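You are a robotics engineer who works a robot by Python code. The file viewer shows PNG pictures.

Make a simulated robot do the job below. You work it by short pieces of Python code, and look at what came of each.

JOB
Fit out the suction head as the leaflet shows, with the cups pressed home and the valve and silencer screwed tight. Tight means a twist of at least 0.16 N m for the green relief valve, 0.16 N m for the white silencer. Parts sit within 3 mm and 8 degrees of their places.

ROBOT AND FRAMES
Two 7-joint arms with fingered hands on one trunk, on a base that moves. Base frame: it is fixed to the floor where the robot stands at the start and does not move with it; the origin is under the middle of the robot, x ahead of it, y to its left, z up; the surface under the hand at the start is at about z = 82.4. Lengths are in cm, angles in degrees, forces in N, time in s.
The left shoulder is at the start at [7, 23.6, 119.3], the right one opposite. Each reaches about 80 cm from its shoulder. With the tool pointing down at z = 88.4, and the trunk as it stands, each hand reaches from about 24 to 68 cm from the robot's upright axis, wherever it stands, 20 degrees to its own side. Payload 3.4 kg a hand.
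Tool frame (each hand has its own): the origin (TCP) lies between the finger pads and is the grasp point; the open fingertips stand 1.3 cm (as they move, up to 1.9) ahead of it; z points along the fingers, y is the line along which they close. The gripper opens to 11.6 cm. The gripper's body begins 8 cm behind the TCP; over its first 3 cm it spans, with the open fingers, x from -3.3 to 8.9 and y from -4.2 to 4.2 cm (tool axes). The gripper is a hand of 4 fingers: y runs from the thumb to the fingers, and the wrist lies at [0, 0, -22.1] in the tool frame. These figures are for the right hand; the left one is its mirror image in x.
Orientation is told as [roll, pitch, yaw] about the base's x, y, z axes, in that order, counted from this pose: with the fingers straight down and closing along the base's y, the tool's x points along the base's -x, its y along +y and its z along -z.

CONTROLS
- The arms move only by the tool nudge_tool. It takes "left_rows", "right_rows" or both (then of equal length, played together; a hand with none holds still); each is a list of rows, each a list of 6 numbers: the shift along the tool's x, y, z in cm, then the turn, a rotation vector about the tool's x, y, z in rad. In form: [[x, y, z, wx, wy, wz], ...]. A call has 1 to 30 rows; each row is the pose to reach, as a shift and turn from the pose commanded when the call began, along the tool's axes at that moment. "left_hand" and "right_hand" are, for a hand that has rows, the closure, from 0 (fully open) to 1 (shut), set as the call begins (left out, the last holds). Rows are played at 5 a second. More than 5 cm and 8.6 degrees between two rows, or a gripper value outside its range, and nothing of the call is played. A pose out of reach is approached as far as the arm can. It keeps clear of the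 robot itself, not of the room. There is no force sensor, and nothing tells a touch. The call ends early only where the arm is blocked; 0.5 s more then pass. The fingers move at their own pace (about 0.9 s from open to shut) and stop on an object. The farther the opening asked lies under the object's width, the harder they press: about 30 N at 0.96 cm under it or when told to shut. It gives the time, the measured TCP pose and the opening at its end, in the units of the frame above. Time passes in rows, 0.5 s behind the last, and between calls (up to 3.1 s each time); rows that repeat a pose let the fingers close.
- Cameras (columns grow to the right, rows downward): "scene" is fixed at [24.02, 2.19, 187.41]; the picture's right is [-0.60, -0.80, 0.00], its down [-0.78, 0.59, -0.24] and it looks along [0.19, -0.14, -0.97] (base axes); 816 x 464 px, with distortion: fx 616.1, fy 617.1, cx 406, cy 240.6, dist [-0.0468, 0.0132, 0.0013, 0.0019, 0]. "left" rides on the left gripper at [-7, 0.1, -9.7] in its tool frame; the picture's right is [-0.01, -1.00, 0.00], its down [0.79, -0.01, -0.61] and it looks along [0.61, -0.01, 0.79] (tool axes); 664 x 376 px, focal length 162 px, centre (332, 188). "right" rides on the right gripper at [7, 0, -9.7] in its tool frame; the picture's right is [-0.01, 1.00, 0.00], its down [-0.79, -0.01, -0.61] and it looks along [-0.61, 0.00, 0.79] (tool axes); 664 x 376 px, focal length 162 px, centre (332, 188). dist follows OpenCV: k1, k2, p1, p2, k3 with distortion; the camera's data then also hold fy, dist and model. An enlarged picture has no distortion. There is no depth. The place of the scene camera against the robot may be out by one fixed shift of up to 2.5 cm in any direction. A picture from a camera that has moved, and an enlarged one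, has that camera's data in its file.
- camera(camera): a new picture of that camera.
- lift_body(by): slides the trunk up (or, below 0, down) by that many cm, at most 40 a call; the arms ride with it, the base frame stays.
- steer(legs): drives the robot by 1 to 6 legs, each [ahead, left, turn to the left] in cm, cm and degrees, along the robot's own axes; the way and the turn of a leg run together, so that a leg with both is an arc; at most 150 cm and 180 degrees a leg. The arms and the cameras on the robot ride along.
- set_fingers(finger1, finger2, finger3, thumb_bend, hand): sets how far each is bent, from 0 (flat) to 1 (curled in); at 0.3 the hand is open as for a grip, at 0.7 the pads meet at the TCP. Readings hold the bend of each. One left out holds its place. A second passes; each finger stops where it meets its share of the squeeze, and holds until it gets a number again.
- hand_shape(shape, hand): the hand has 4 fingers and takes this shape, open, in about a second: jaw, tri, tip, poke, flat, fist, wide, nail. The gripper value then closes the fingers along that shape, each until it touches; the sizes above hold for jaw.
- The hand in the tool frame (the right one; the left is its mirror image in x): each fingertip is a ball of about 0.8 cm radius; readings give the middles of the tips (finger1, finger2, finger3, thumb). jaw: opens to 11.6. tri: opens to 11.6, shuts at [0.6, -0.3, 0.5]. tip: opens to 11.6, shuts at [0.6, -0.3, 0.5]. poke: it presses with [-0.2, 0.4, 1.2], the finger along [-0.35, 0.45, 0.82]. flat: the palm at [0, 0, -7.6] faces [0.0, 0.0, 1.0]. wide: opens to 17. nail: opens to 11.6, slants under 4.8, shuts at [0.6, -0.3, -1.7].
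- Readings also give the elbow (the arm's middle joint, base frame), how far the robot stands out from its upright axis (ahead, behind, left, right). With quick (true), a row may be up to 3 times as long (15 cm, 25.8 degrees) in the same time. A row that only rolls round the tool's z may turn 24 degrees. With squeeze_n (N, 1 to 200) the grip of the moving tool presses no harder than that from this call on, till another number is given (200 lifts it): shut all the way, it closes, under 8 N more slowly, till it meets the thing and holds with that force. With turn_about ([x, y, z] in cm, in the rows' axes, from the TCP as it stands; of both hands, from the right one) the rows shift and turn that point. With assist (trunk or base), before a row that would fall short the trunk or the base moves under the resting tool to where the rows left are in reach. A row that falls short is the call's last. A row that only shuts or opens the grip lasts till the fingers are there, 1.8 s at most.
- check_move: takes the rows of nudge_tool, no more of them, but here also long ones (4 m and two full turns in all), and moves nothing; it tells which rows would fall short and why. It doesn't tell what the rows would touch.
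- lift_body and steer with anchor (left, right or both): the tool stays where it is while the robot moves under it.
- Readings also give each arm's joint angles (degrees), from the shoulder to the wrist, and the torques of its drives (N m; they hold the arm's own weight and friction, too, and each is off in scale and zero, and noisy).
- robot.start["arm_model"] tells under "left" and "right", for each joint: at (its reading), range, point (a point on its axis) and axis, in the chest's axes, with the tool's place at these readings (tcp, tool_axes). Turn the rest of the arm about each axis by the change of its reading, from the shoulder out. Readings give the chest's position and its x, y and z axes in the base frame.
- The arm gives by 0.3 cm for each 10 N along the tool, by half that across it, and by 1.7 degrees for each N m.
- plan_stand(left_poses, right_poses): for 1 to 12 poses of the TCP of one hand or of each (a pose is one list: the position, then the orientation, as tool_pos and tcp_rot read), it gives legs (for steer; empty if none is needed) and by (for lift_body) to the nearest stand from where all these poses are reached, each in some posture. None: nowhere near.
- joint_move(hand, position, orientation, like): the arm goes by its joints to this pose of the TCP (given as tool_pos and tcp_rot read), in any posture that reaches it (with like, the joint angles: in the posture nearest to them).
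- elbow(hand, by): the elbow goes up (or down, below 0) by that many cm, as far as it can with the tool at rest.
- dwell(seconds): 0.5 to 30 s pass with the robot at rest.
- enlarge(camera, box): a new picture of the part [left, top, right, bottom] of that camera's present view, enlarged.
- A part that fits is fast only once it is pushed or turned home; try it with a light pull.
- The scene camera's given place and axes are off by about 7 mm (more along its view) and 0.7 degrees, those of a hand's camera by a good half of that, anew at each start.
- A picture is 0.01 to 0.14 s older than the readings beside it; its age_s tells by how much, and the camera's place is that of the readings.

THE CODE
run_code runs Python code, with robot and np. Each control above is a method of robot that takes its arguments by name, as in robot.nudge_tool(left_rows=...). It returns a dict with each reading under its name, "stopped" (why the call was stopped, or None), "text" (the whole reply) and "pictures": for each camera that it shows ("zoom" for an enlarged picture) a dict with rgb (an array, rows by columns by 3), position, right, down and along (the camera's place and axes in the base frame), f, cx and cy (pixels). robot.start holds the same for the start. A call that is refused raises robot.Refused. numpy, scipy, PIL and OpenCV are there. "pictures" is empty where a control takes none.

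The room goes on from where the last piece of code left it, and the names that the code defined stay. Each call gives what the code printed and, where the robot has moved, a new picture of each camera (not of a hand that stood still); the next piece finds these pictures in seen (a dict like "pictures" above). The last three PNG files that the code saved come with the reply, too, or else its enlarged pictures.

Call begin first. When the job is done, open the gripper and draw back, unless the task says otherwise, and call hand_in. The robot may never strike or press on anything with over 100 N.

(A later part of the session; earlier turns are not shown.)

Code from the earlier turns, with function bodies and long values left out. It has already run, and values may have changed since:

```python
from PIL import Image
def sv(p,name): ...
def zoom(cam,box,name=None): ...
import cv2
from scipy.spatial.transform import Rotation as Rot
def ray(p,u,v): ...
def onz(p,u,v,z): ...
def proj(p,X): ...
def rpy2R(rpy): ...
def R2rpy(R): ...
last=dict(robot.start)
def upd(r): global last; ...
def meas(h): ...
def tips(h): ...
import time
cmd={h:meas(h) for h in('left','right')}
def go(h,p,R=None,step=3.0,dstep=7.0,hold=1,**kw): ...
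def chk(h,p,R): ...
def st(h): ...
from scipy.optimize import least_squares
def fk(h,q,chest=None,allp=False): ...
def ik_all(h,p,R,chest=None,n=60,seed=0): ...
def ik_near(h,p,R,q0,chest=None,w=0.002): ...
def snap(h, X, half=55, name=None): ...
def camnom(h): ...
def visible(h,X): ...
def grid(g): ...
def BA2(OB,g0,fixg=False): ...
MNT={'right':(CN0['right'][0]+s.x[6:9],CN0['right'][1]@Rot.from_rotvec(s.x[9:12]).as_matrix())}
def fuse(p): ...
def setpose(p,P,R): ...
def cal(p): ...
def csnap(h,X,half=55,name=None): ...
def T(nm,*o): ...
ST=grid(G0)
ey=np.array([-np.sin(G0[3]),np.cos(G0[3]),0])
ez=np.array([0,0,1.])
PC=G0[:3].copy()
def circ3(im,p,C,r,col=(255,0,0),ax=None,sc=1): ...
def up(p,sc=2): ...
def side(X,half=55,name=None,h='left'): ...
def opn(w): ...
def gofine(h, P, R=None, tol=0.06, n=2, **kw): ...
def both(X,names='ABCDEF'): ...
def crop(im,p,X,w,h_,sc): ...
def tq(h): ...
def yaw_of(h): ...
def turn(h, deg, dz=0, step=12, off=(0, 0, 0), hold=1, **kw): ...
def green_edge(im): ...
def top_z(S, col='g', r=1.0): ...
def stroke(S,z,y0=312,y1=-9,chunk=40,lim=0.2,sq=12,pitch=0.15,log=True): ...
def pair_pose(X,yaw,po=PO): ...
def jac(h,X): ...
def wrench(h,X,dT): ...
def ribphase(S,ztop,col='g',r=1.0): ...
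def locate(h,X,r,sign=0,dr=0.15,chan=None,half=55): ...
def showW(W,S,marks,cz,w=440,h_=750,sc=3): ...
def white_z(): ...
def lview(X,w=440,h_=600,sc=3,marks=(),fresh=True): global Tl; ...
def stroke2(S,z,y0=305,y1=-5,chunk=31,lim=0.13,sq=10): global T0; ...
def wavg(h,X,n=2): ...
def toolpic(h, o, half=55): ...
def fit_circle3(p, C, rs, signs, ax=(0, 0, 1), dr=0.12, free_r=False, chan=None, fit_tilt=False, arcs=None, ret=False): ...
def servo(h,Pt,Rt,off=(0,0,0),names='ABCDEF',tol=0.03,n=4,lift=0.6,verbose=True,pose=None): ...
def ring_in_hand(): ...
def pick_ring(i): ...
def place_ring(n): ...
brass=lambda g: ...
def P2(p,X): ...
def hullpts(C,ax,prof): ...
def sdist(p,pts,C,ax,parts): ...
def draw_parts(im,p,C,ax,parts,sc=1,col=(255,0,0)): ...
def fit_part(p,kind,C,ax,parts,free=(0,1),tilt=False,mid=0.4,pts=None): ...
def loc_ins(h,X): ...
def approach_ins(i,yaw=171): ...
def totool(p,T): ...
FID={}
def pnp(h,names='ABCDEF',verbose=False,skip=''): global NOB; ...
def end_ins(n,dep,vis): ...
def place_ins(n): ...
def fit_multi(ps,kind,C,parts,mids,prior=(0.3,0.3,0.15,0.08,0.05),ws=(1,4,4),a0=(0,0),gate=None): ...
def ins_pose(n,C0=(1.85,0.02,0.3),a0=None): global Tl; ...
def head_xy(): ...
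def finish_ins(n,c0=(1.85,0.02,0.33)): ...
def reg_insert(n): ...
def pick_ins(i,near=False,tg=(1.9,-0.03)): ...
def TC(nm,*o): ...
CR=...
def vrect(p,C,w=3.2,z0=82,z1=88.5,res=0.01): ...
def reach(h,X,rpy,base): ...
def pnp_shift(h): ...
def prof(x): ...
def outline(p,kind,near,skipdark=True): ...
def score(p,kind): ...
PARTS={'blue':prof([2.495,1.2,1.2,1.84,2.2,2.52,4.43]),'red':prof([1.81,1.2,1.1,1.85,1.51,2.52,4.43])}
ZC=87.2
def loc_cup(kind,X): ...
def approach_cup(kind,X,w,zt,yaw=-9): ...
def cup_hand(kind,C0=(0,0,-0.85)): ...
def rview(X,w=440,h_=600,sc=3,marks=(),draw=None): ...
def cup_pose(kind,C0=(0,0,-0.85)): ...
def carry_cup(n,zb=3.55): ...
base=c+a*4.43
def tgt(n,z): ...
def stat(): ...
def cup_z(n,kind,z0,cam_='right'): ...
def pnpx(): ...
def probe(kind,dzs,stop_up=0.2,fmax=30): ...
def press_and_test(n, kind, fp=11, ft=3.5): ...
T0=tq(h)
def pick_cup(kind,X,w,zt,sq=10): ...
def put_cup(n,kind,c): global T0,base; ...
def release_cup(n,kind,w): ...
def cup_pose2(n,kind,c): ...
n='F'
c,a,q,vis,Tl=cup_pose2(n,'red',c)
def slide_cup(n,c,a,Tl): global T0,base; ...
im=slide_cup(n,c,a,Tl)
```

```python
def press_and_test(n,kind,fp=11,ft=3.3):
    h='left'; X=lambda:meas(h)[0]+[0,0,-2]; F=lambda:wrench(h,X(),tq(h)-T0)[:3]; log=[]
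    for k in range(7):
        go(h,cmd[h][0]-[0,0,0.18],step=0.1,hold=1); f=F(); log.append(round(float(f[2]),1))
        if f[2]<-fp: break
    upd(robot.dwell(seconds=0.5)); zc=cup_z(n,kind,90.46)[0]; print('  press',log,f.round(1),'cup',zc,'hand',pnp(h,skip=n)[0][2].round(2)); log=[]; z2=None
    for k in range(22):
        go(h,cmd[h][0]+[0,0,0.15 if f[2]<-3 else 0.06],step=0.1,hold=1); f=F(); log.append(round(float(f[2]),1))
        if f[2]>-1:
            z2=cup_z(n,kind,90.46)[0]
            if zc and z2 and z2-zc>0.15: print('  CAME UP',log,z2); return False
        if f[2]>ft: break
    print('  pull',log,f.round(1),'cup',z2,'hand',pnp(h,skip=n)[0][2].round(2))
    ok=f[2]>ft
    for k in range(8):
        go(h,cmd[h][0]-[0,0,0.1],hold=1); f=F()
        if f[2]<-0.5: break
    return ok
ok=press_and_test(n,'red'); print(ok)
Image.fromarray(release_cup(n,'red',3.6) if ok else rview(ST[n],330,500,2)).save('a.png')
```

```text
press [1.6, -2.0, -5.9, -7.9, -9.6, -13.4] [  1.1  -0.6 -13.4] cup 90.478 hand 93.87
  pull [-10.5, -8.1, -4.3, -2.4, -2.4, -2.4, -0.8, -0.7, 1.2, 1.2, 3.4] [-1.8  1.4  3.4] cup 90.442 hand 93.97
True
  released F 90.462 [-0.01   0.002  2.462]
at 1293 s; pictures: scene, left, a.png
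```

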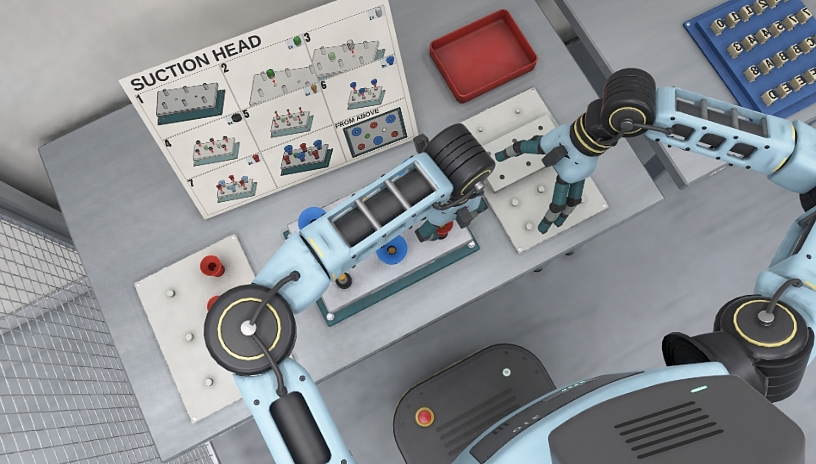

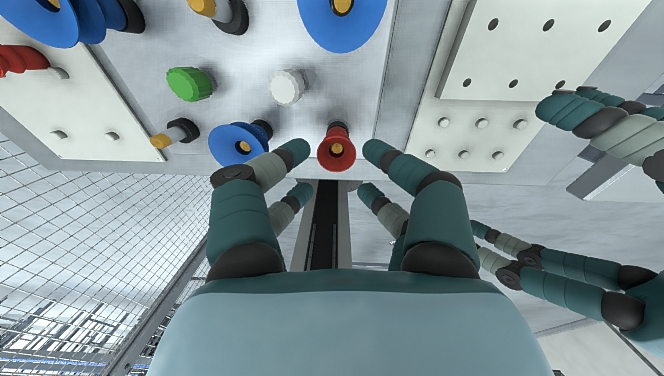

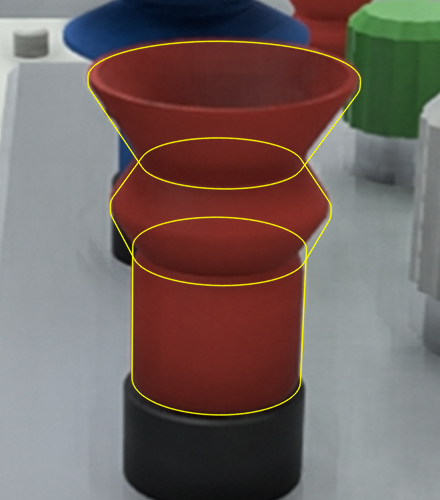

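```python
FID['F']=(np.array([*ST['F'][:2],94.90]),'red',PARTS['red'],1.5)
def pnp(h,names='ABCDEF',verbose=False,skip=''):
    pics={}; c0=camnom(h)
    for n in names:
        if n in skip or not visible(h,ST[n]): continue
        if n in FID and FID[n][1]!='brass':
            X0,kind,parts,mid=FID[n]; hp=np.vstack([hullpts(X0,[0,0,-1],pr) for pr in parts])
            if ((hp-c0['position'])@c0['along']).min()<2: continue
            uv=P2(c0,hp); lo,hi=uv.min(0),uv.max(0); half=min(150,max(55,0.6*(hi-lo)[0],1.06*(hi-lo)[1]))
            cen=(lo+hi)/2; o,d=ray(c0,*cen); pics[n]=snap(h,o+10*d,half)
        else: pics[n]=snap(h,FID[n][0] if n in FID else ST[n],55)
    if not pics: return fuse(snap(h,PC,55))
    P,R=fuse(list(pics.values())[0]); ob=[]
    for n,p in pics.items():
        q=setpose(p,P,R); X0,kind,parts,mid=FID[n]
        pts=outline(q,kind,proj(q,X0-[0,0,0.3 if kind!='brass' else mid]))
        if len(pts)<30: continue
        sc=q['f']/((X0-q['position'])@q['along']); pts=pts[np.abs(sdist(q,pts,X0,[0,0,-1],parts))<0.35*sc]
        if len(pts)<30: continue
        X,a,qq=fit_part(q,kind,X0,[0,0,-1],parts,pts=pts); res=np.abs(sdist(q,pts,X,[0,0,-1],parts)); qq=(res<max(1.2,0.035*sc)).mean()
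        cen=proj(q,X-[0,0,mid]); an=np.arctan2(*(pts[res<max(1.5,0.045*sc)]-cen).T); cov=len(set((an/np.pi*12//1).astype(int)))/24
        if qq<0.6 or cov<0.6: continue
        u,v=cen; ob.append((n+"'",X0-[0,0,mid],(u-q['cx'])/q['f'],(v-q['cy'])/q['f'],0.025))
    def f(x):
        tR=Rot.from_rotvec(x[3:]).as_matrix()@R; pc=P+x[:3]+tR@MNT[h][0]; Rc=tR@MNT[h][1]; out=[]
        for n,X,a,b,sg in ob:
            d=Rc.T@(X-pc); out+=[(d[0]-a*d[2])/sg,(d[1]-b*d[2])/sg]
        return np.r_[out,x[:3]/0.08,np.degrees(x[3:])/0.1]
    s=least_squares(f,np.zeros(6),loss='soft_l1',f_scale=2)
    global NOB; NOB=[o[0] for o in ob]
    if verbose: print('pnp',h,NOB,s.x[:3],np.degrees(s.x[3:]),'res',(s.fun[:-6]*.025).round(2))
    return P+s.x[:3],Rot.from_rotvec(s.x[3:]).as_matrix()@R
pnp('left',verbose=True); pnp('right',verbose=True)
c,a=pick_cup('red',CR[1],3.6,86.3)
n='B'
c,a,q,vis,Tl=cup_pose2(n,'red',c); print(c,np.degrees(a[:2]),q,c+a*4.43); Image.fromarray(vis).save('a.png')
```

```text
pnp left ["D'", "E'", "F'"] [ 0.024  0.043 -0.063] [-0.001 -0.002  0.011] res [-0.   -0.    0.01  0.   -0.01 -0.01]
pnp right ["B'"] [ 0.034 -0.011  0.022] [ 0.011 -0.012 -0.025] res [-0.  0.]
 loc [57.471 22.187 87.2  ] [-2.782  3.275  2.298] 0.3181818181818182
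Traceback (most recent call last):
  File "code98", line 35, in <module>
    c,a=pick_cup('red',CR[1],3.6,86.3)
        ~~~~~~~~^^^^^^^^^^^^^^^^^^^^^^
  File "code92", line 8, in pick_cup
    h='left'; im=approach_cup(kind,X,w,zt); Image.fromarray(im).save('b.png')
                 ~~~~~~~~~~~~^^^^^^^^^^^^^
  File "code81", line 13, in approach_cup
    assert q>0.4 and np.linalg.norm(d)<0.7
           ^^^^^^^^^^^^^^^^^^^^^^^^^^^^^^^
AssertionError
at 1300 s; pictures: scene, left, 3175_zoom.png, 3176_zoom.png, 3180_zoom.png
```

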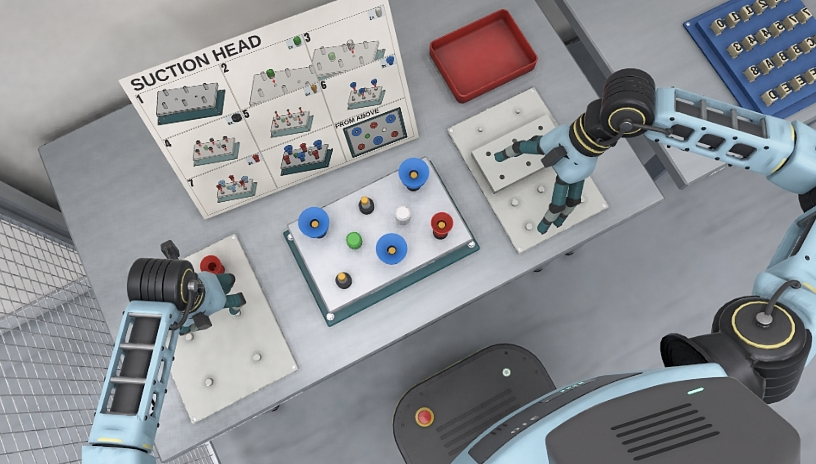

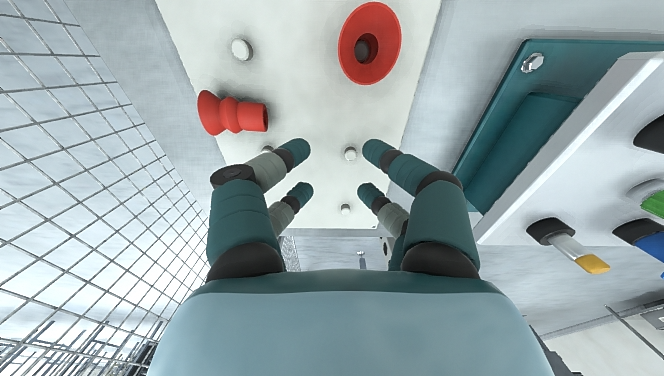

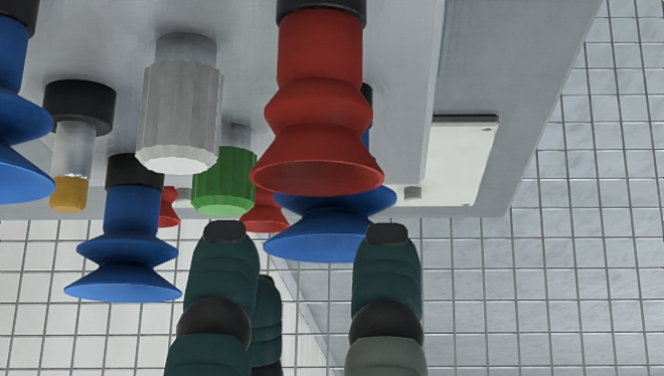

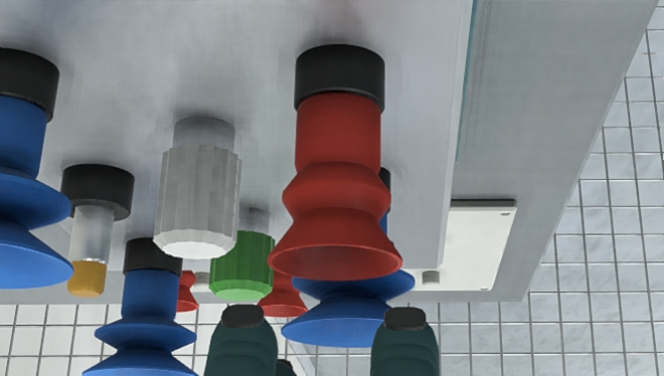

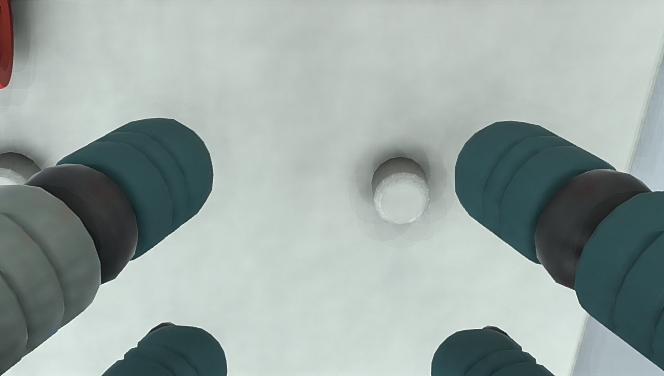

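```python
print(last['text']); st('left')
go('left',cmd['left'][0]+[0,0,4],step=0.8,hold=2)
go('left',[56,24,93.3],step=1,hold=3); st('left')
p=csnap('left',[58,26,84],80); sv(p,'a.png')
z=zoom('scene',[120,225,320,430],'b.png')
```

```text
t: 1300.3
left_tool_pos: [54.22, 19.38, 89.51]
left_tcp_rot: [0.2, -0.2, -9.1]
left_width: 3.48
left_shape: jaw
left_bend: [0.58, 0.58, 0.57, 0.58]
left_fingertips: [[-1.93, 2.64, 0.5], [1.86, 2.62, 0.53], [1.86, -2.55, 0.38], [-1.98, -2.62, 0.52]]
left_joint angles: [89.5, 65.3, -104.1, 95.9, -92.0, 75.4, -59.2]
left_joint torques: [6.64, -0.01, 5.13, -0.97, 0.08, -0.2, 0.22]
left_elbow: [29.32, 35.86, 119.27]
right_tool_pos: [38.09, -32.22, 96.82]
right_tcp_rot: [0.3, -28.1, 80.9]
right_width: 11.44
right_shape: jaw
right_bend: [0.3, 0.3, 0.3, 0.31]
right_fingertips: [[2.01, 6.53, 0.47], [-1.88, 6.64, 0.4], [-1.95, -6.62, 0.52], [1.94, -6.62, 0.4]]
right_joint angles: [56.4, 72.2, -60.2, 120.8, -79.5, 73.1, 43.1]
right_joint torques: [11.3, 2.42, 4.58, 1.0, 0.38, -0.12, 0.01]
right_elbow: [10.58, -58.38, 115.37]
left joints allow a turn about the tool's z of: [110.0, -230.0]
trunk travel left (down, up): [-70.8, 23.2]
robot x, y, heading: [1.71, -7.24, -8.9]
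stands out: [57.5, 26.3, 54.0, 55.9]
chest position: [1.6, -7.52, 120.08]
chest axes: [[0.9879, -0.1554, -0.0023], [0.1554, 0.9879, -0.0001], [0.0023, -0.0003, 1.0]]
left 1300.3 [54.22, 19.38, 89.51] [0.2, -0.2, -9.1] w 3.48 err [-0.391  0.119  0.21 ] [ 0.166 -0.229 -0.1  ] J [89.5, 65.3, -104.1, 95.9, -92.0, 75.4, -59.2]
left 1303.5 [55.9, 24.09, 93.37] [0.2, -0.2, -9.1] w 3.48 err [-0.1   0.09  0.07] [ 0.166 -0.229 -0.1  ] J [92.2, 68.6, -100.5, 90.5, -89.4, 81.2, -68.4]
at 1304 s; pictures: scene, left, a.png, b.png
```

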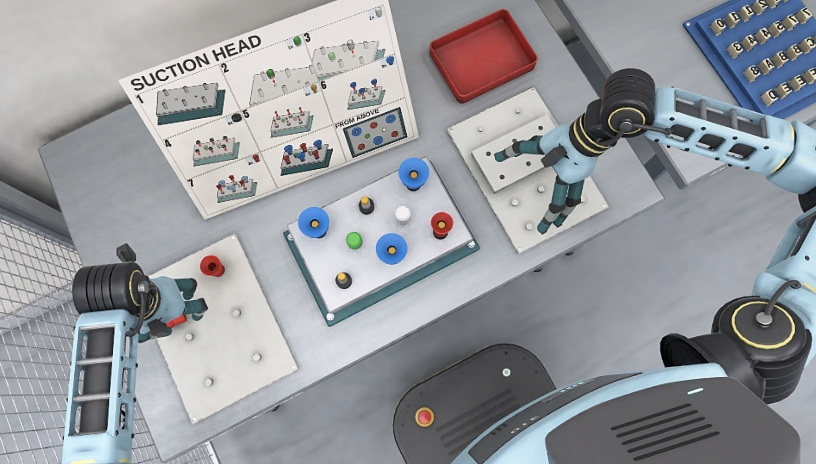

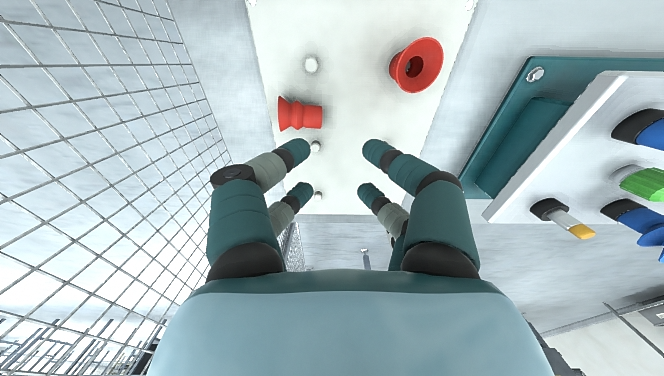

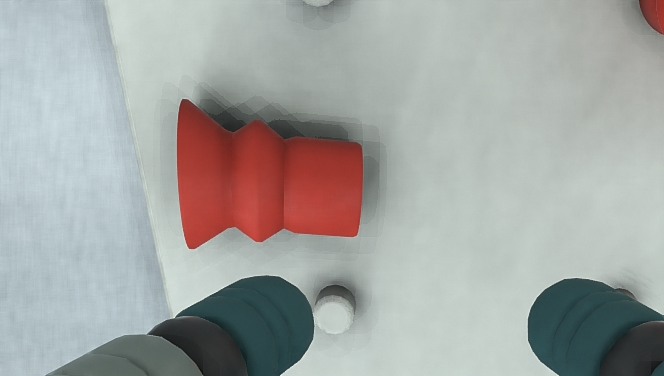

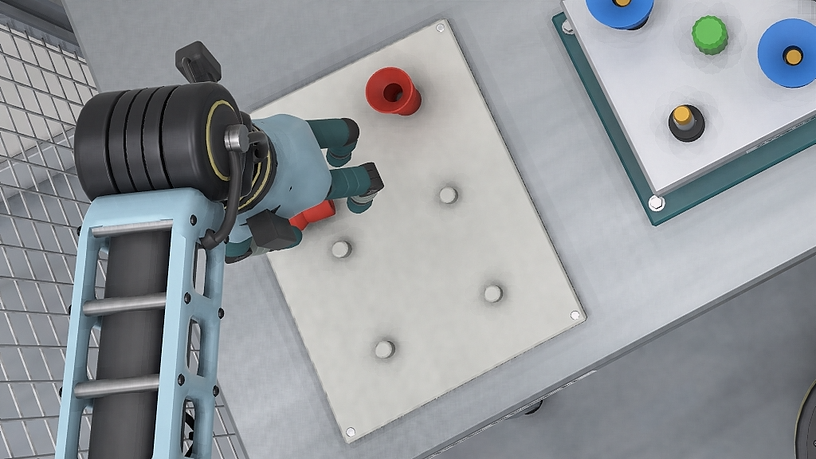

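```python
def approach_cup(kind,X,w,zt,yaw=-9):
    h='left'; X=np.array([X[0],X[1],ZC]); R=rpy2R([0,0,yaw])
    go(h,[X[0],X[1],max(cmd[h][0][2],93)],R,step=1.2,hold=3,c=opn(w)); go(h,[X[0],X[1],91.5],step=0.8,hold=3)
    for k in range(5):
        C,lo,q,p=loc_cup(kind,X); d=p['T'][1]@np.r_[lo[:2],0]; print(' loc',C,lo,q)
        assert q>0.4 and np.linalg.norm(d)<0.8
        dz=(89.2 if k==0 else zt)-p['T'][0][2]
        if k>1 and np.linalg.norm(d)<0.12 and abs(dz)<0.12 or k==4: break
        go(h,cmd[h][0]+[d[0]*.9,d[1]*.9,0],hold=1)
        go(h,cmd[h][0]+[0,0,dz],step=0.5,hold=3)
    im=up(p); draw_parts(im,p,C,[0,0,-1],PARTS[kind],2,(255,255,0)); return im
c,a=pick_cup('red',CR[0],3.6,86.3)
n='B'
c,a,q,vis,Tl=cup_pose2(n,'red',c); print(c,np.degrees(a[:2]),q,c+a*4.43); Image.fromarray(vis).save('a.png')
```

```text
loc [61.167 16.603 87.2  ] [-0.042  0.022  4.434] 0.8326996197718631
 loc [61.093 16.654 87.2  ] [-0.044  0.047  1.978] 0.8372093023255814
 loc [61.158 16.65  87.2  ] [ 0.03   0.011 -0.833] 0.9078212290502793
 tips [ 0.52  0.6  -0.86 -0.6 ]
 closed [ 0.24  -0.054 -0.77 ] [-2.108 -2.69 ] [0.54]
 lifted [ 0.225 -0.06  -0.777] [-1.924 -1.769] [0.55]
  landmarks ["A'", "D'", "E'"] ["A'", "B'", "E'"]
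  landmarks ["A'", "C'"] ["A'", "B'", "E'", "F'"]
[ 0.07  -0.065 -0.948] [-0.116 -0.42 ] [0.35, 0.78, 0.69] [ 0.061 -0.097  3.482]
at 1326 s; pictures: scene, left, b.png, a.png
```

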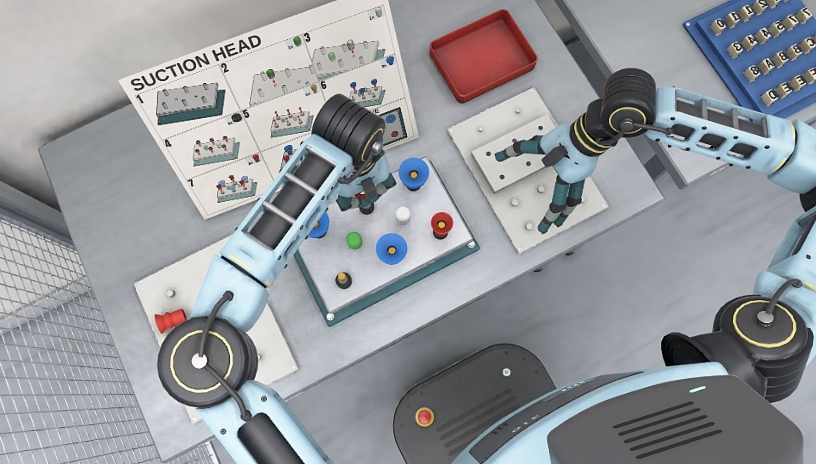

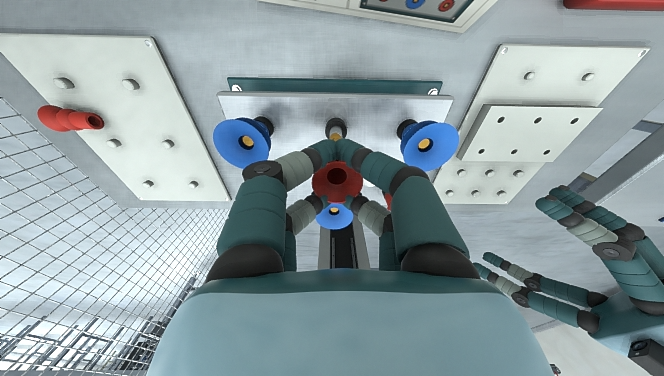

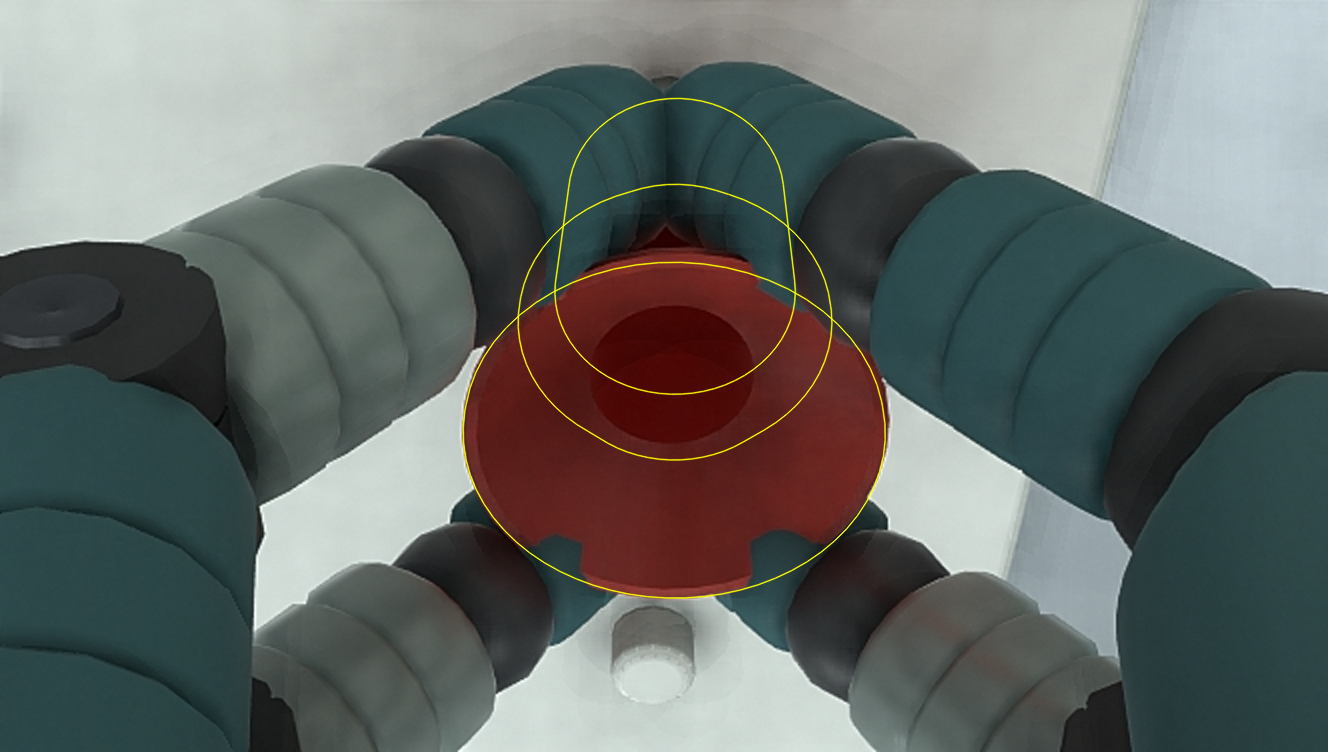

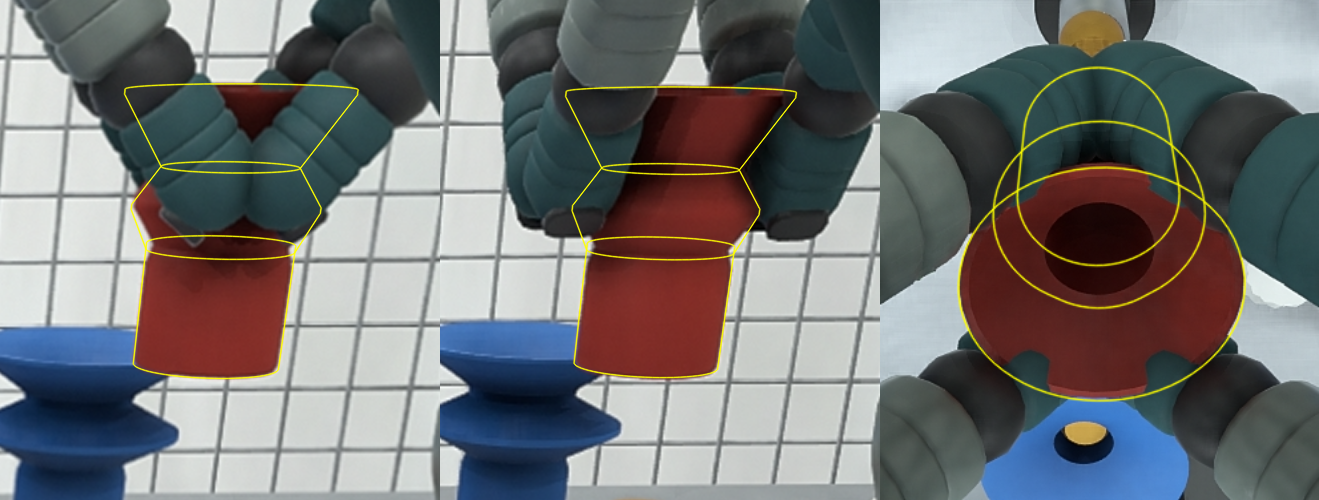

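```python
im=slide_cup(n,c,a,Tl)
ok=press_and_test(n,'red'); print(ok)
Image.fromarray(np.hstack([im,release_cup(n,'red',3.6) if ok else rview(ST[n],330,500,2)])).save('a.png')
```

```text
servo 0 [ 0.001  0.005 -0.039] [ 0.1 -0.1 -0. ]
["A'", "C'", "E'"] [-0.001 -0.002 -1.   ]
  base [-0.06  0.01 93.34] F [ 0.3 -0.1  0.2]
  base [-0.03 -0.01 92.88] F [ 0.6 -0.1 -0.2]
  base [ 0.05 -0.01 92.29] F [ 0.5 -0.3 -0.4]
  base [ 0.02  0.04 91.88] F [ 0.6 -0.1 -0.5]
  base [-0.02  0.07 91.3 ] F [ 0.3  0.1 -0.4]
  base [-0.05  0.08 90.81] F [-0.2  0.2 -0.9]
  press [0.2, -2.3, -5.0, -7.9, -9.6, -13.0] [  2.1  -0.3 -13. ] cup 90.411 hand 93.86
  pull [-10.0, -6.8, -6.1, -3.0, -1.2, 0.9, 2.6, 3.5] [1.6 0.8 3.5] cup 90.381 hand 93.98
True
  released B 90.457 [ 0.014 -0.002  2.456]
at 1352 s; pictures: scene, left, b.png, a.png
```

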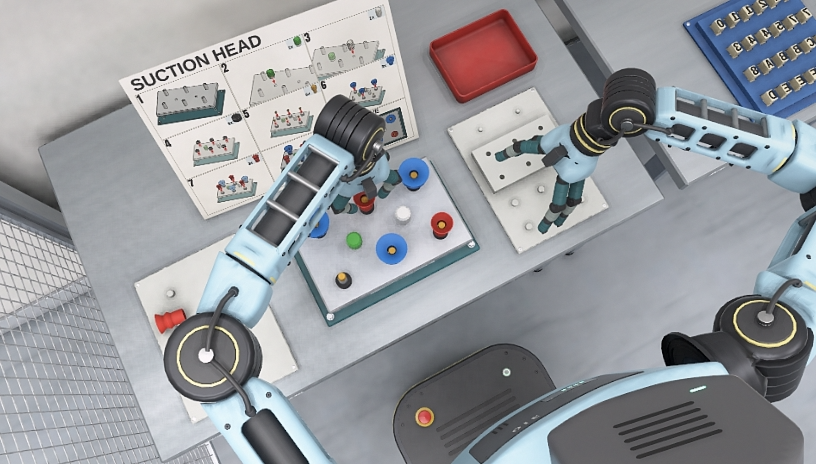

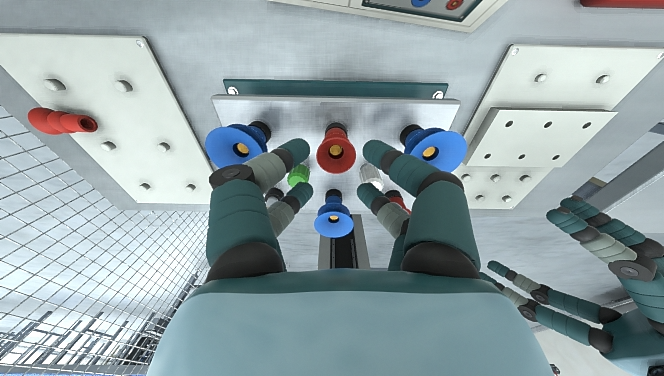

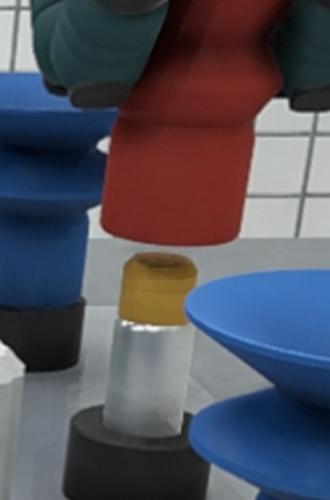

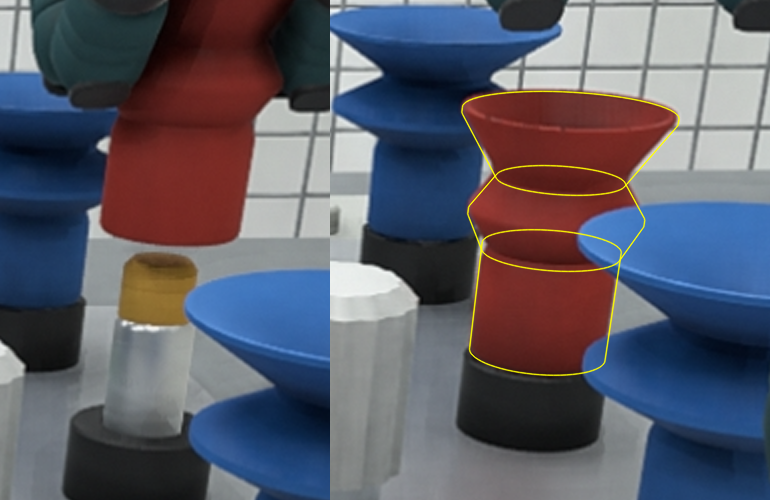

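```python
FID['B']=(np.array([*ST['B'][:2],94.90]),'red',PARTS['red'],1.5)
h='left'
go(h,[cmd[h][0][0],cmd[h][0][1],102],[0,0,-9],step=1.5,hold=1)
go(h,[55,26,101],step=2,hold=2)
go(h,[55,27,93],step=1,hold=3)
LV=[csnap(h,[58,27.5,84],60)]
go(h,[57.5,25,93],[0,0,81],step=1,hold=3); LV.append(csnap(h,[58,27.5,84],60)); st(h)
def fit_lying(ps,c,az):
    pts=[outline(p,'red',proj(p,c+2*np.array([np.cos(az),np.sin(az),0]))) for p in ps]
    def un(x): return x[:3],np.array([np.cos(x[3])*np.cos(x[4]),np.sin(x[3])*np.cos(x[4]),-np.sin(x[4])])
    def f(x): return np.concatenate([sdist(p,q,*un(x),PARTS['red']) for p,q in zip(ps,pts)]+[[(x[2]-84.57)/0.01,(x[4]-0.142)/0.003]])
    x=np.r_[c,az,0.14]
    for fs in(20,5,1.5): s=least_squares(f,x,loss='cauchy',f_scale=fs,x_scale=[.1,.1,.1,.03,.03]); x=s.x
    return (*un(x),x,np.median(np.abs(s.fun)))
PARTS['red']=prof([1.81,1.2,1.08,1.85,1.51,2.6,4.46])
c_l,a_l,x,res=fit_lying(LV,np.array([58.6,29.5,84.57]),np.radians(-97)); print(c_l,a_l,np.degrees(x[3:]),res)
ims=[]
for p in LV:
    im=p['rgb'].copy(); draw_parts(im,p,c_l,a_l,PARTS['red'],1,(255,255,0)); ims.append(im)
Image.fromarray(np.hstack(ims)).save('a.png')
def Rxz(x,z):
    x=np.array(x,float); z=np.array(z,float); z/=np.linalg.norm(z); x=x-z*(x@z); x/=np.linalg.norm(x); return np.c_[x,np.cross(z,x),z]
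q=np.array(last['left_joint angles'],float)
seq=[('pick',c_l+[0,-2,0.5],Rxz(a_l,-ez)),('up',[53,20,100],Rxz(a_l,-ez)),('yaw0',[50,15,100],rpy2R([0,0,-9])),('yaw',[47,8,101],Rxz(ey,-ez)),('t45',[46,5,101],Rxz(ey-ez,-ez-ey)),('t90',[45.1,0.4,99],Rxz(-ez,-ey)),('down',[45.1,0.4,94],Rxz(-ez,-ey))]
for nm,P,R in seq:
    q,e=ik_near(h,np.array(P,float),R,q); print(nm,q.round(0),round(e,2),fk(h,q,allp=True)[2][3].round(0),fk(h,q,allp=True)[2][5].round(0))
```

```text
left 1363.7 [57.19, 25.21, 93.05] [0.1, 0.0, 81.2] w 3.61 err [-0.31  0.21  0.05] [0.015 0.099 0.2  ] J [88.8, 66.5, -98.4, 84.8, -89.6, 80.4, 18.4]
[58.853 29.633 84.208] [-0.253 -0.958 -0.138] [-104.782    7.935] 0.6309066667196817
pick [  79.   60. -100.   70.  -89.   69.    5.] 0.0 [ 31.  34. 118.] [ 59.  28. 107.]
up [ 94.  70. -93. 101. -88.  90.  25.] 0.0 [ 28.  37. 122.] [ 53.  20. 122.]
yaw0 [ 94.  68. -93. 110. -88.  90. -48.] 0.0 [ 29.  37. 122.] [ 50.  15. 122.]
yaw [  94.   60.  -91.  116.  -87.   91. -124.] 0.0 [ 32.  34. 122.] [ 47.   8. 123.]
t45 [  81.   77.  -88.  112.  -53.   62. -158.] 0.0 [ 25.  39. 120.] [ 48.  20. 117.]
t90 [   4.   28.   -0.   95.  -62.   88. -172.] 0.0 [18. 27. 97.] [49. 22. 99.]
down [   8.    1.   22.   89.  -90.  112. -172.] 1.08 [19. 15. 94.] [48. 22. 95.]
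at 1364 s; pictures: scene, left, a.png
```

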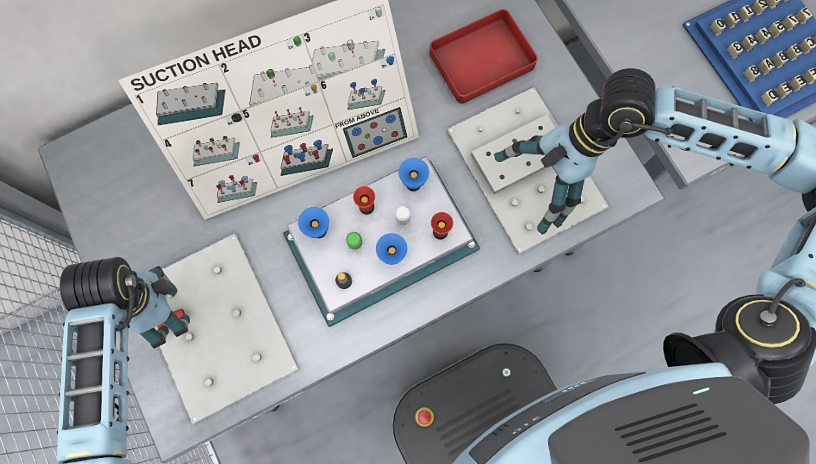

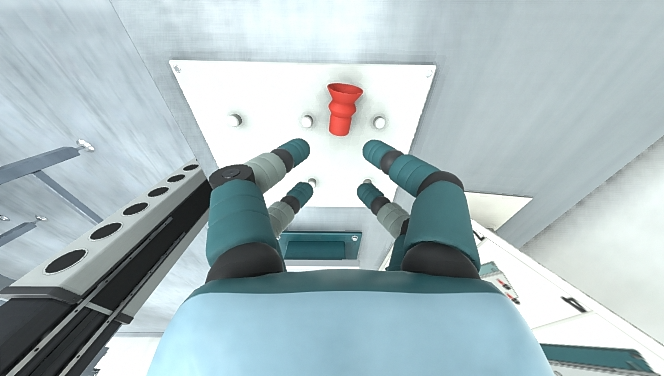

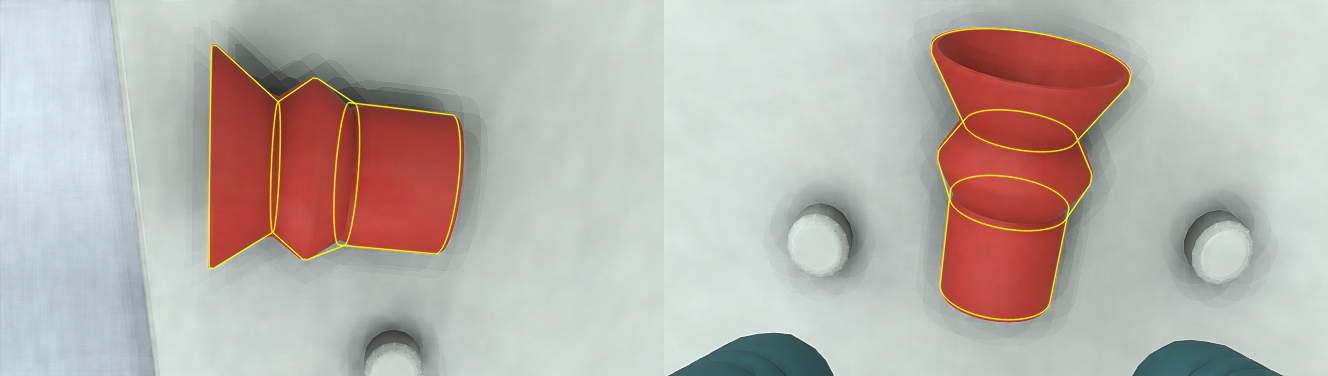

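```python
t0=time.time()
for az in(-99,-70,-40,-9):
    d=np.array([np.cos(np.radians(az)),np.sin(np.radians(az)),0])
    for nm,xx in(('cam up',-ez),):
        R=Rxz(xx,d); P=np.array([*ST['D'][:2],95.5])-0.5*d
        o=ik_all('left',P,R,n=24)
        print(az,nm)
        for m,q_,e in o[:7]: print('   ',round(m),q_.round(0),e.round(0))
print(time.time()-t0)
```

```text
-99 cam up
    40 [  9.  45. -22.  89. -42.  75. 172.] [ 21.  32. 102.]
    37 [  69.   63. -110.   89.   10.   65.  137.] [ 29.  36. 115.]
    8 [   7.    6.   17.   89.   96. -107.    8.] [18. 18. 95.]
    1 [  78.   60. -123.   89. -163.  -66.  -48.] [ 30.  35. 116.]
-70 cam up
    25 [ -17.    2.   18.  114.  -85.   77. -172.] [ 7. 17. 94.]
    23 [ -16.    0.   19.  114.  -87.   78. -172.] [ 7. 17. 94.]
    17 [  39.   77.  -85.  114. -147.  -37.  -71.] [ 22.  40. 114.]
    14 [  31.   77.  -77.  114. -150.  -37.  -69.] [ 21.  40. 114.]
    14 [  30.   76.  -75.  114. -150.  -36.  -68.] [ 21.  40. 114.]
    13 [ -12.  -10.   25.  114.  -94.   89. -172.] [ 8. 12. 94.]
    12 [  83.   72. -135.  114.   51.   45.   97.] [ 26.  38. 118.]
-40 cam up
    15 [-37.  32.  -8. 129. 148.  -8. -40.] [  2.  31. 101.]
    15 [ 27.  74. -86. 129.  95.  46.  41.] [ 21.  39. 112.]
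    15 [ -31.   52.  -21.  129. -108.  -17. -133.] [  9.  37. 104.]
    15 [  -4.   70.  -53.  129.  -90.  -37. -140.] [ 17.  39. 109.]
    15 [-36.  36. -10. 129.   5.   6. 106.] [  4.  32. 101.]
    15 [-37.  34.  -9. 129. -17.   7. 126.] [  3.  31. 101.]
    15 [  24.   73.  -83.  129.  -85.  -46. -139.] [ 21.  39. 112.]
-9 cam up
    15 [ -44.   -3.  -19.  129. -117.  -13. -168.] [ -5.  15. 100.]
    15 [  4.  48. -68. 129. 108.  73.   6.] [ 17.  33. 101.]
    15 [-18.  38. -46. 129. 100.  56.   1.] [ 9. 31. 99.]
    15 [-37.  15. -27. 129.  86.  30.  -1.] [-1. 23. 98.]
    15 [ 25.  51. -90. 129. 115.  85.  11.] [ 23.  33. 104.]
    15 [ -46.   -8.  -17.  129. -134.   -9. -153.] [ -6.  13. 100.]
    15 [ -45.   -6.  -18.  129. -125.  -11. -161.] [ -6.  14. 100.]
23.160660982131958
at 1364 s; pictures: none, as the robot has not moved
```

```python
pegs=[onz(LV[1],819-664,243,83.5),onz(LV[1],1222-664,250,83.5)]; print(pegs)
def fit_lying(ps,c,az,z=84.55):
    pts=[outline(p,'red',proj(p,np.r_[c[:2],z]+2*np.array([np.cos(az),np.sin(az),0]))) for p in ps]
    def un(x): return np.r_[x[:2],z],np.array([np.cos(x[2])*np.cos(x[3]),np.sin(x[2])*np.cos(x[3]),-np.sin(x[3])])
    def f(x): return np.concatenate([sdist(p,q,*un(x),PARTS['red']) for p,q in zip(ps,pts)])
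    x=np.r_[c[:2],az,0.14]
    for fs in(10,3,1.5): s=least_squares(f,x,loss='cauchy',f_scale=fs,x_scale=[.1,.1,.03,.03]); x=s.x
    return (*un(x),x,np.median(np.abs(s.fun)))
for z in(84.2,84.4,84.55):
    print(z,[fit_lying([p],c_l,np.radians(-105),z)[2:] for p in LV])
def grasp_pose(c,a,up=0.0):
    R=Rxz(a,-ez); zt=-ez-a*(-ez@a); zt/=np.linalg.norm(zt); R=np.c_[a,np.cross(zt,a),zt]
    return c+2.0*a-zt*(0.45+up),R
c_l,a_l,x,res=fit_lying(LV,c_l,np.radians(-105))
P,R=grasp_pose(c_l,a_l,3.6); print(P,R2rpy(R),chk(h,P,R)[:40])
r=upd(robot.set_fingers(finger1=0.535,thumb_bend=0.535,finger2=0.6,finger3=0.6,hand='left')); print(tips(h))
go(h,P+[0,0,3],R,step=1,hold=1); go(h,P,R,step=0.7,hold=3); print(tips(h))
p=csnap(h,c_l+2*a_l,70)
for z in(84.2,84.4,84.55): print(z,fit_lying([p],c_l,np.radians(-105),z)[2:])
c2,a2,x,res=fit_lying([p],c_l,np.radians(-105)); im=up(p); draw_parts(im,p,c2,a2,PARTS['red'],2,(255,255,0))
for g in pegs: circ3(im,p,g,0.5,sc=2)
Image.fromarray(im).save('a.png')
```

```text
[array([54.178, 26.847, 83.5  ]), array([62.569, 25.524, 83.5  ])]
84.2 [(array([58.854, 29.623, -1.83 ,  0.141]), np.float64(0.5356841120018316)), (array([58.852, 29.656, -1.828,  0.127]), np.float64(0.38487990233085156))]
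84.4 [(array([58.869, 29.593, -1.828,  0.145]), np.float64(0.644832677397396)), (array([58.844, 29.689, -1.828,  0.12 ]), np.float64(0.6013116220271257))]
84.55 [(array([58.888, 29.593, -1.822,  0.136]), np.float64(1.0941611893293839)), (array([58.842, 29.727, -1.828,  0.108]), np.float64(0.831110036994712))]
[58.174 26.978 88.162] [  0.    -10.623  74.862] every row is in reach
left fingertips at
[[-1.88  3.2   0.48]
 [ 1.86  2.29  0.52]
 [ 1.86 -2.23  0.54]
 [-1.77 -3.27  0.41]]
[[-1.88  3.2   0.48]
 [ 1.86  2.29  0.52]
 [ 1.86 -2.23  0.54]
 [-1.77 -3.27  0.41]]
84.2 (array([58.842, 29.549, -1.83 ,  0.125]), np.float64(0.644336411901536))
84.4 (array([58.841, 29.585, -1.829,  0.121]), np.float64(0.4205956199497507))
84.55 (array([58.845, 29.622, -1.829,  0.115]), np.float64(1.0354965627081185))
at 1367 s; pictures: scene, left, a.png
```

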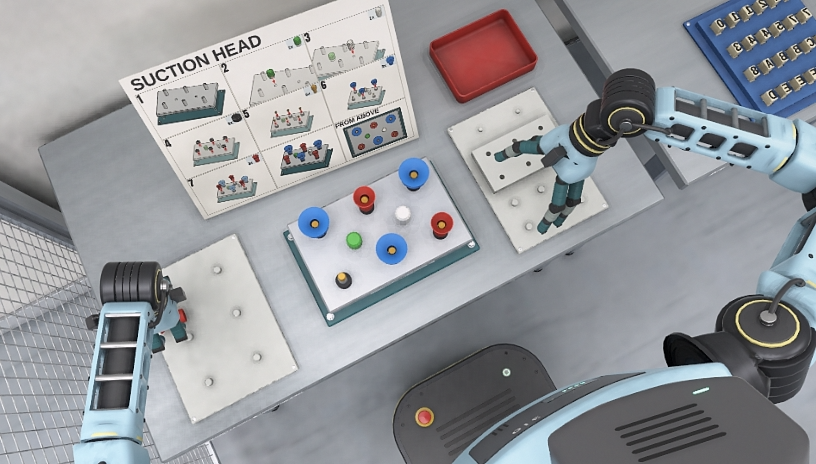

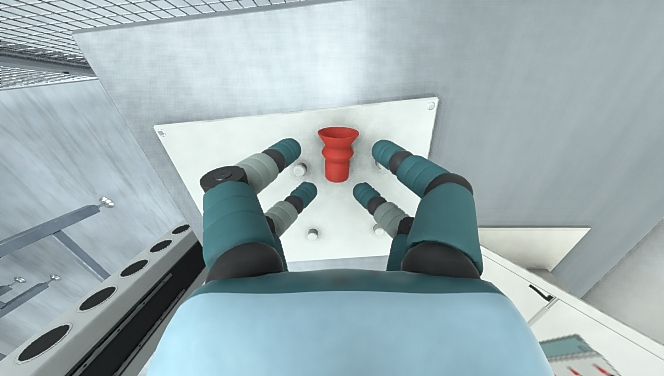

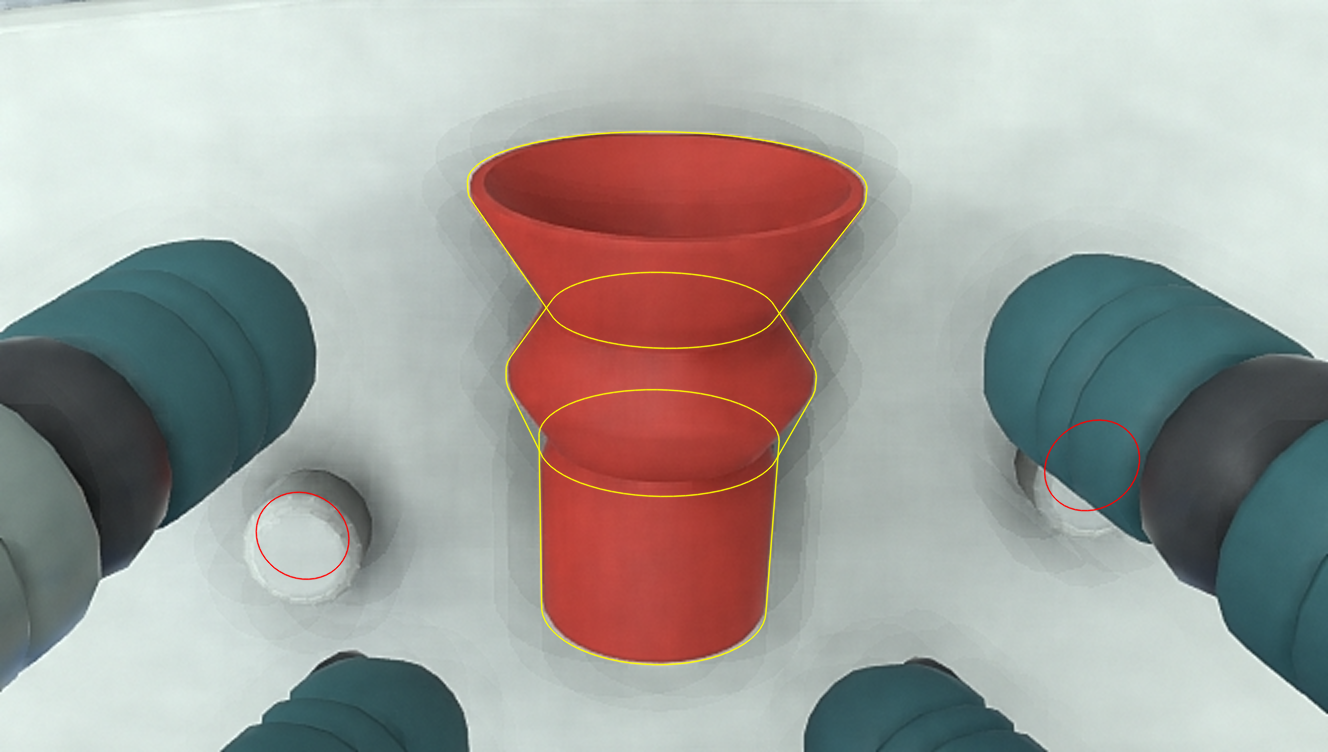

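```python
def lying_tool(c,a):
    p=csnap(h,c+2*a,70); c2,a2,x,res=fit_lying([p],c,np.arctan2(a[1],a[0]),84.37)
    az=x[2]; a2=np.array([np.cos(az)*np.cos(.122),np.sin(az)*np.cos(.122),-np.sin(.122)])
    return c2,a2,res,p
c2,a2,res,p=lying_tool(c_l,a_l); _,Rg=grasp_pose(c2,a2)
T0=tq(h)
for up_ in(2.0,0.9,0.12,0.12):
    P,R=grasp_pose(c2,a2,up_); d=P-p['T'][0]; print(up_,'move',d,res)
    if up_==0.12 and np.linalg.norm(d)<0.1: break
    go(h,cmd[h][0]+d,Rg,step=0.3,hold=3)
    c2,a2,res,p=lying_tool(c2,a2); P,R=p['T']; print('  in tool',R.T@(c2-P),R.T@a2,wrench(h,P,tq(h)-T0)[:3])
im=up(p); draw_parts(im,p,c2,a2,PARTS['red'],2,(255,255,0)); Image.fromarray(im).save('a.png')
```

```text
2.0 move [ 0.317  0.279 -1.6  ] 0.36818632366565973
  in tool [-1.952 -0.072  2.594] [ 1.    -0.005 -0.006] [-0.219 -0.333 -0.002]
0.9 move [ 0.108  0.094 -1.226] 0.4120044708624846
  in tool [-2.039 -0.024  1.359] [ 1.    -0.004 -0.007] [-0.274 -0.41  -0.125]
0.12 move [ 0.065  0.13  -0.763] 0.5106320165966167
  in tool [-2.054  0.11   0.507] [ 1.    -0.003 -0.007] [-0.388 -0.014 -0.024]
0.12 move [-0.088  0.073  0.085] 0.6112278687256278
  in tool [-1.907  0.012  0.637] [ 1.    -0.004 -0.007] [-0.375 -0.245  0.099]
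at 1373 s; pictures: scene, left, a.png
```

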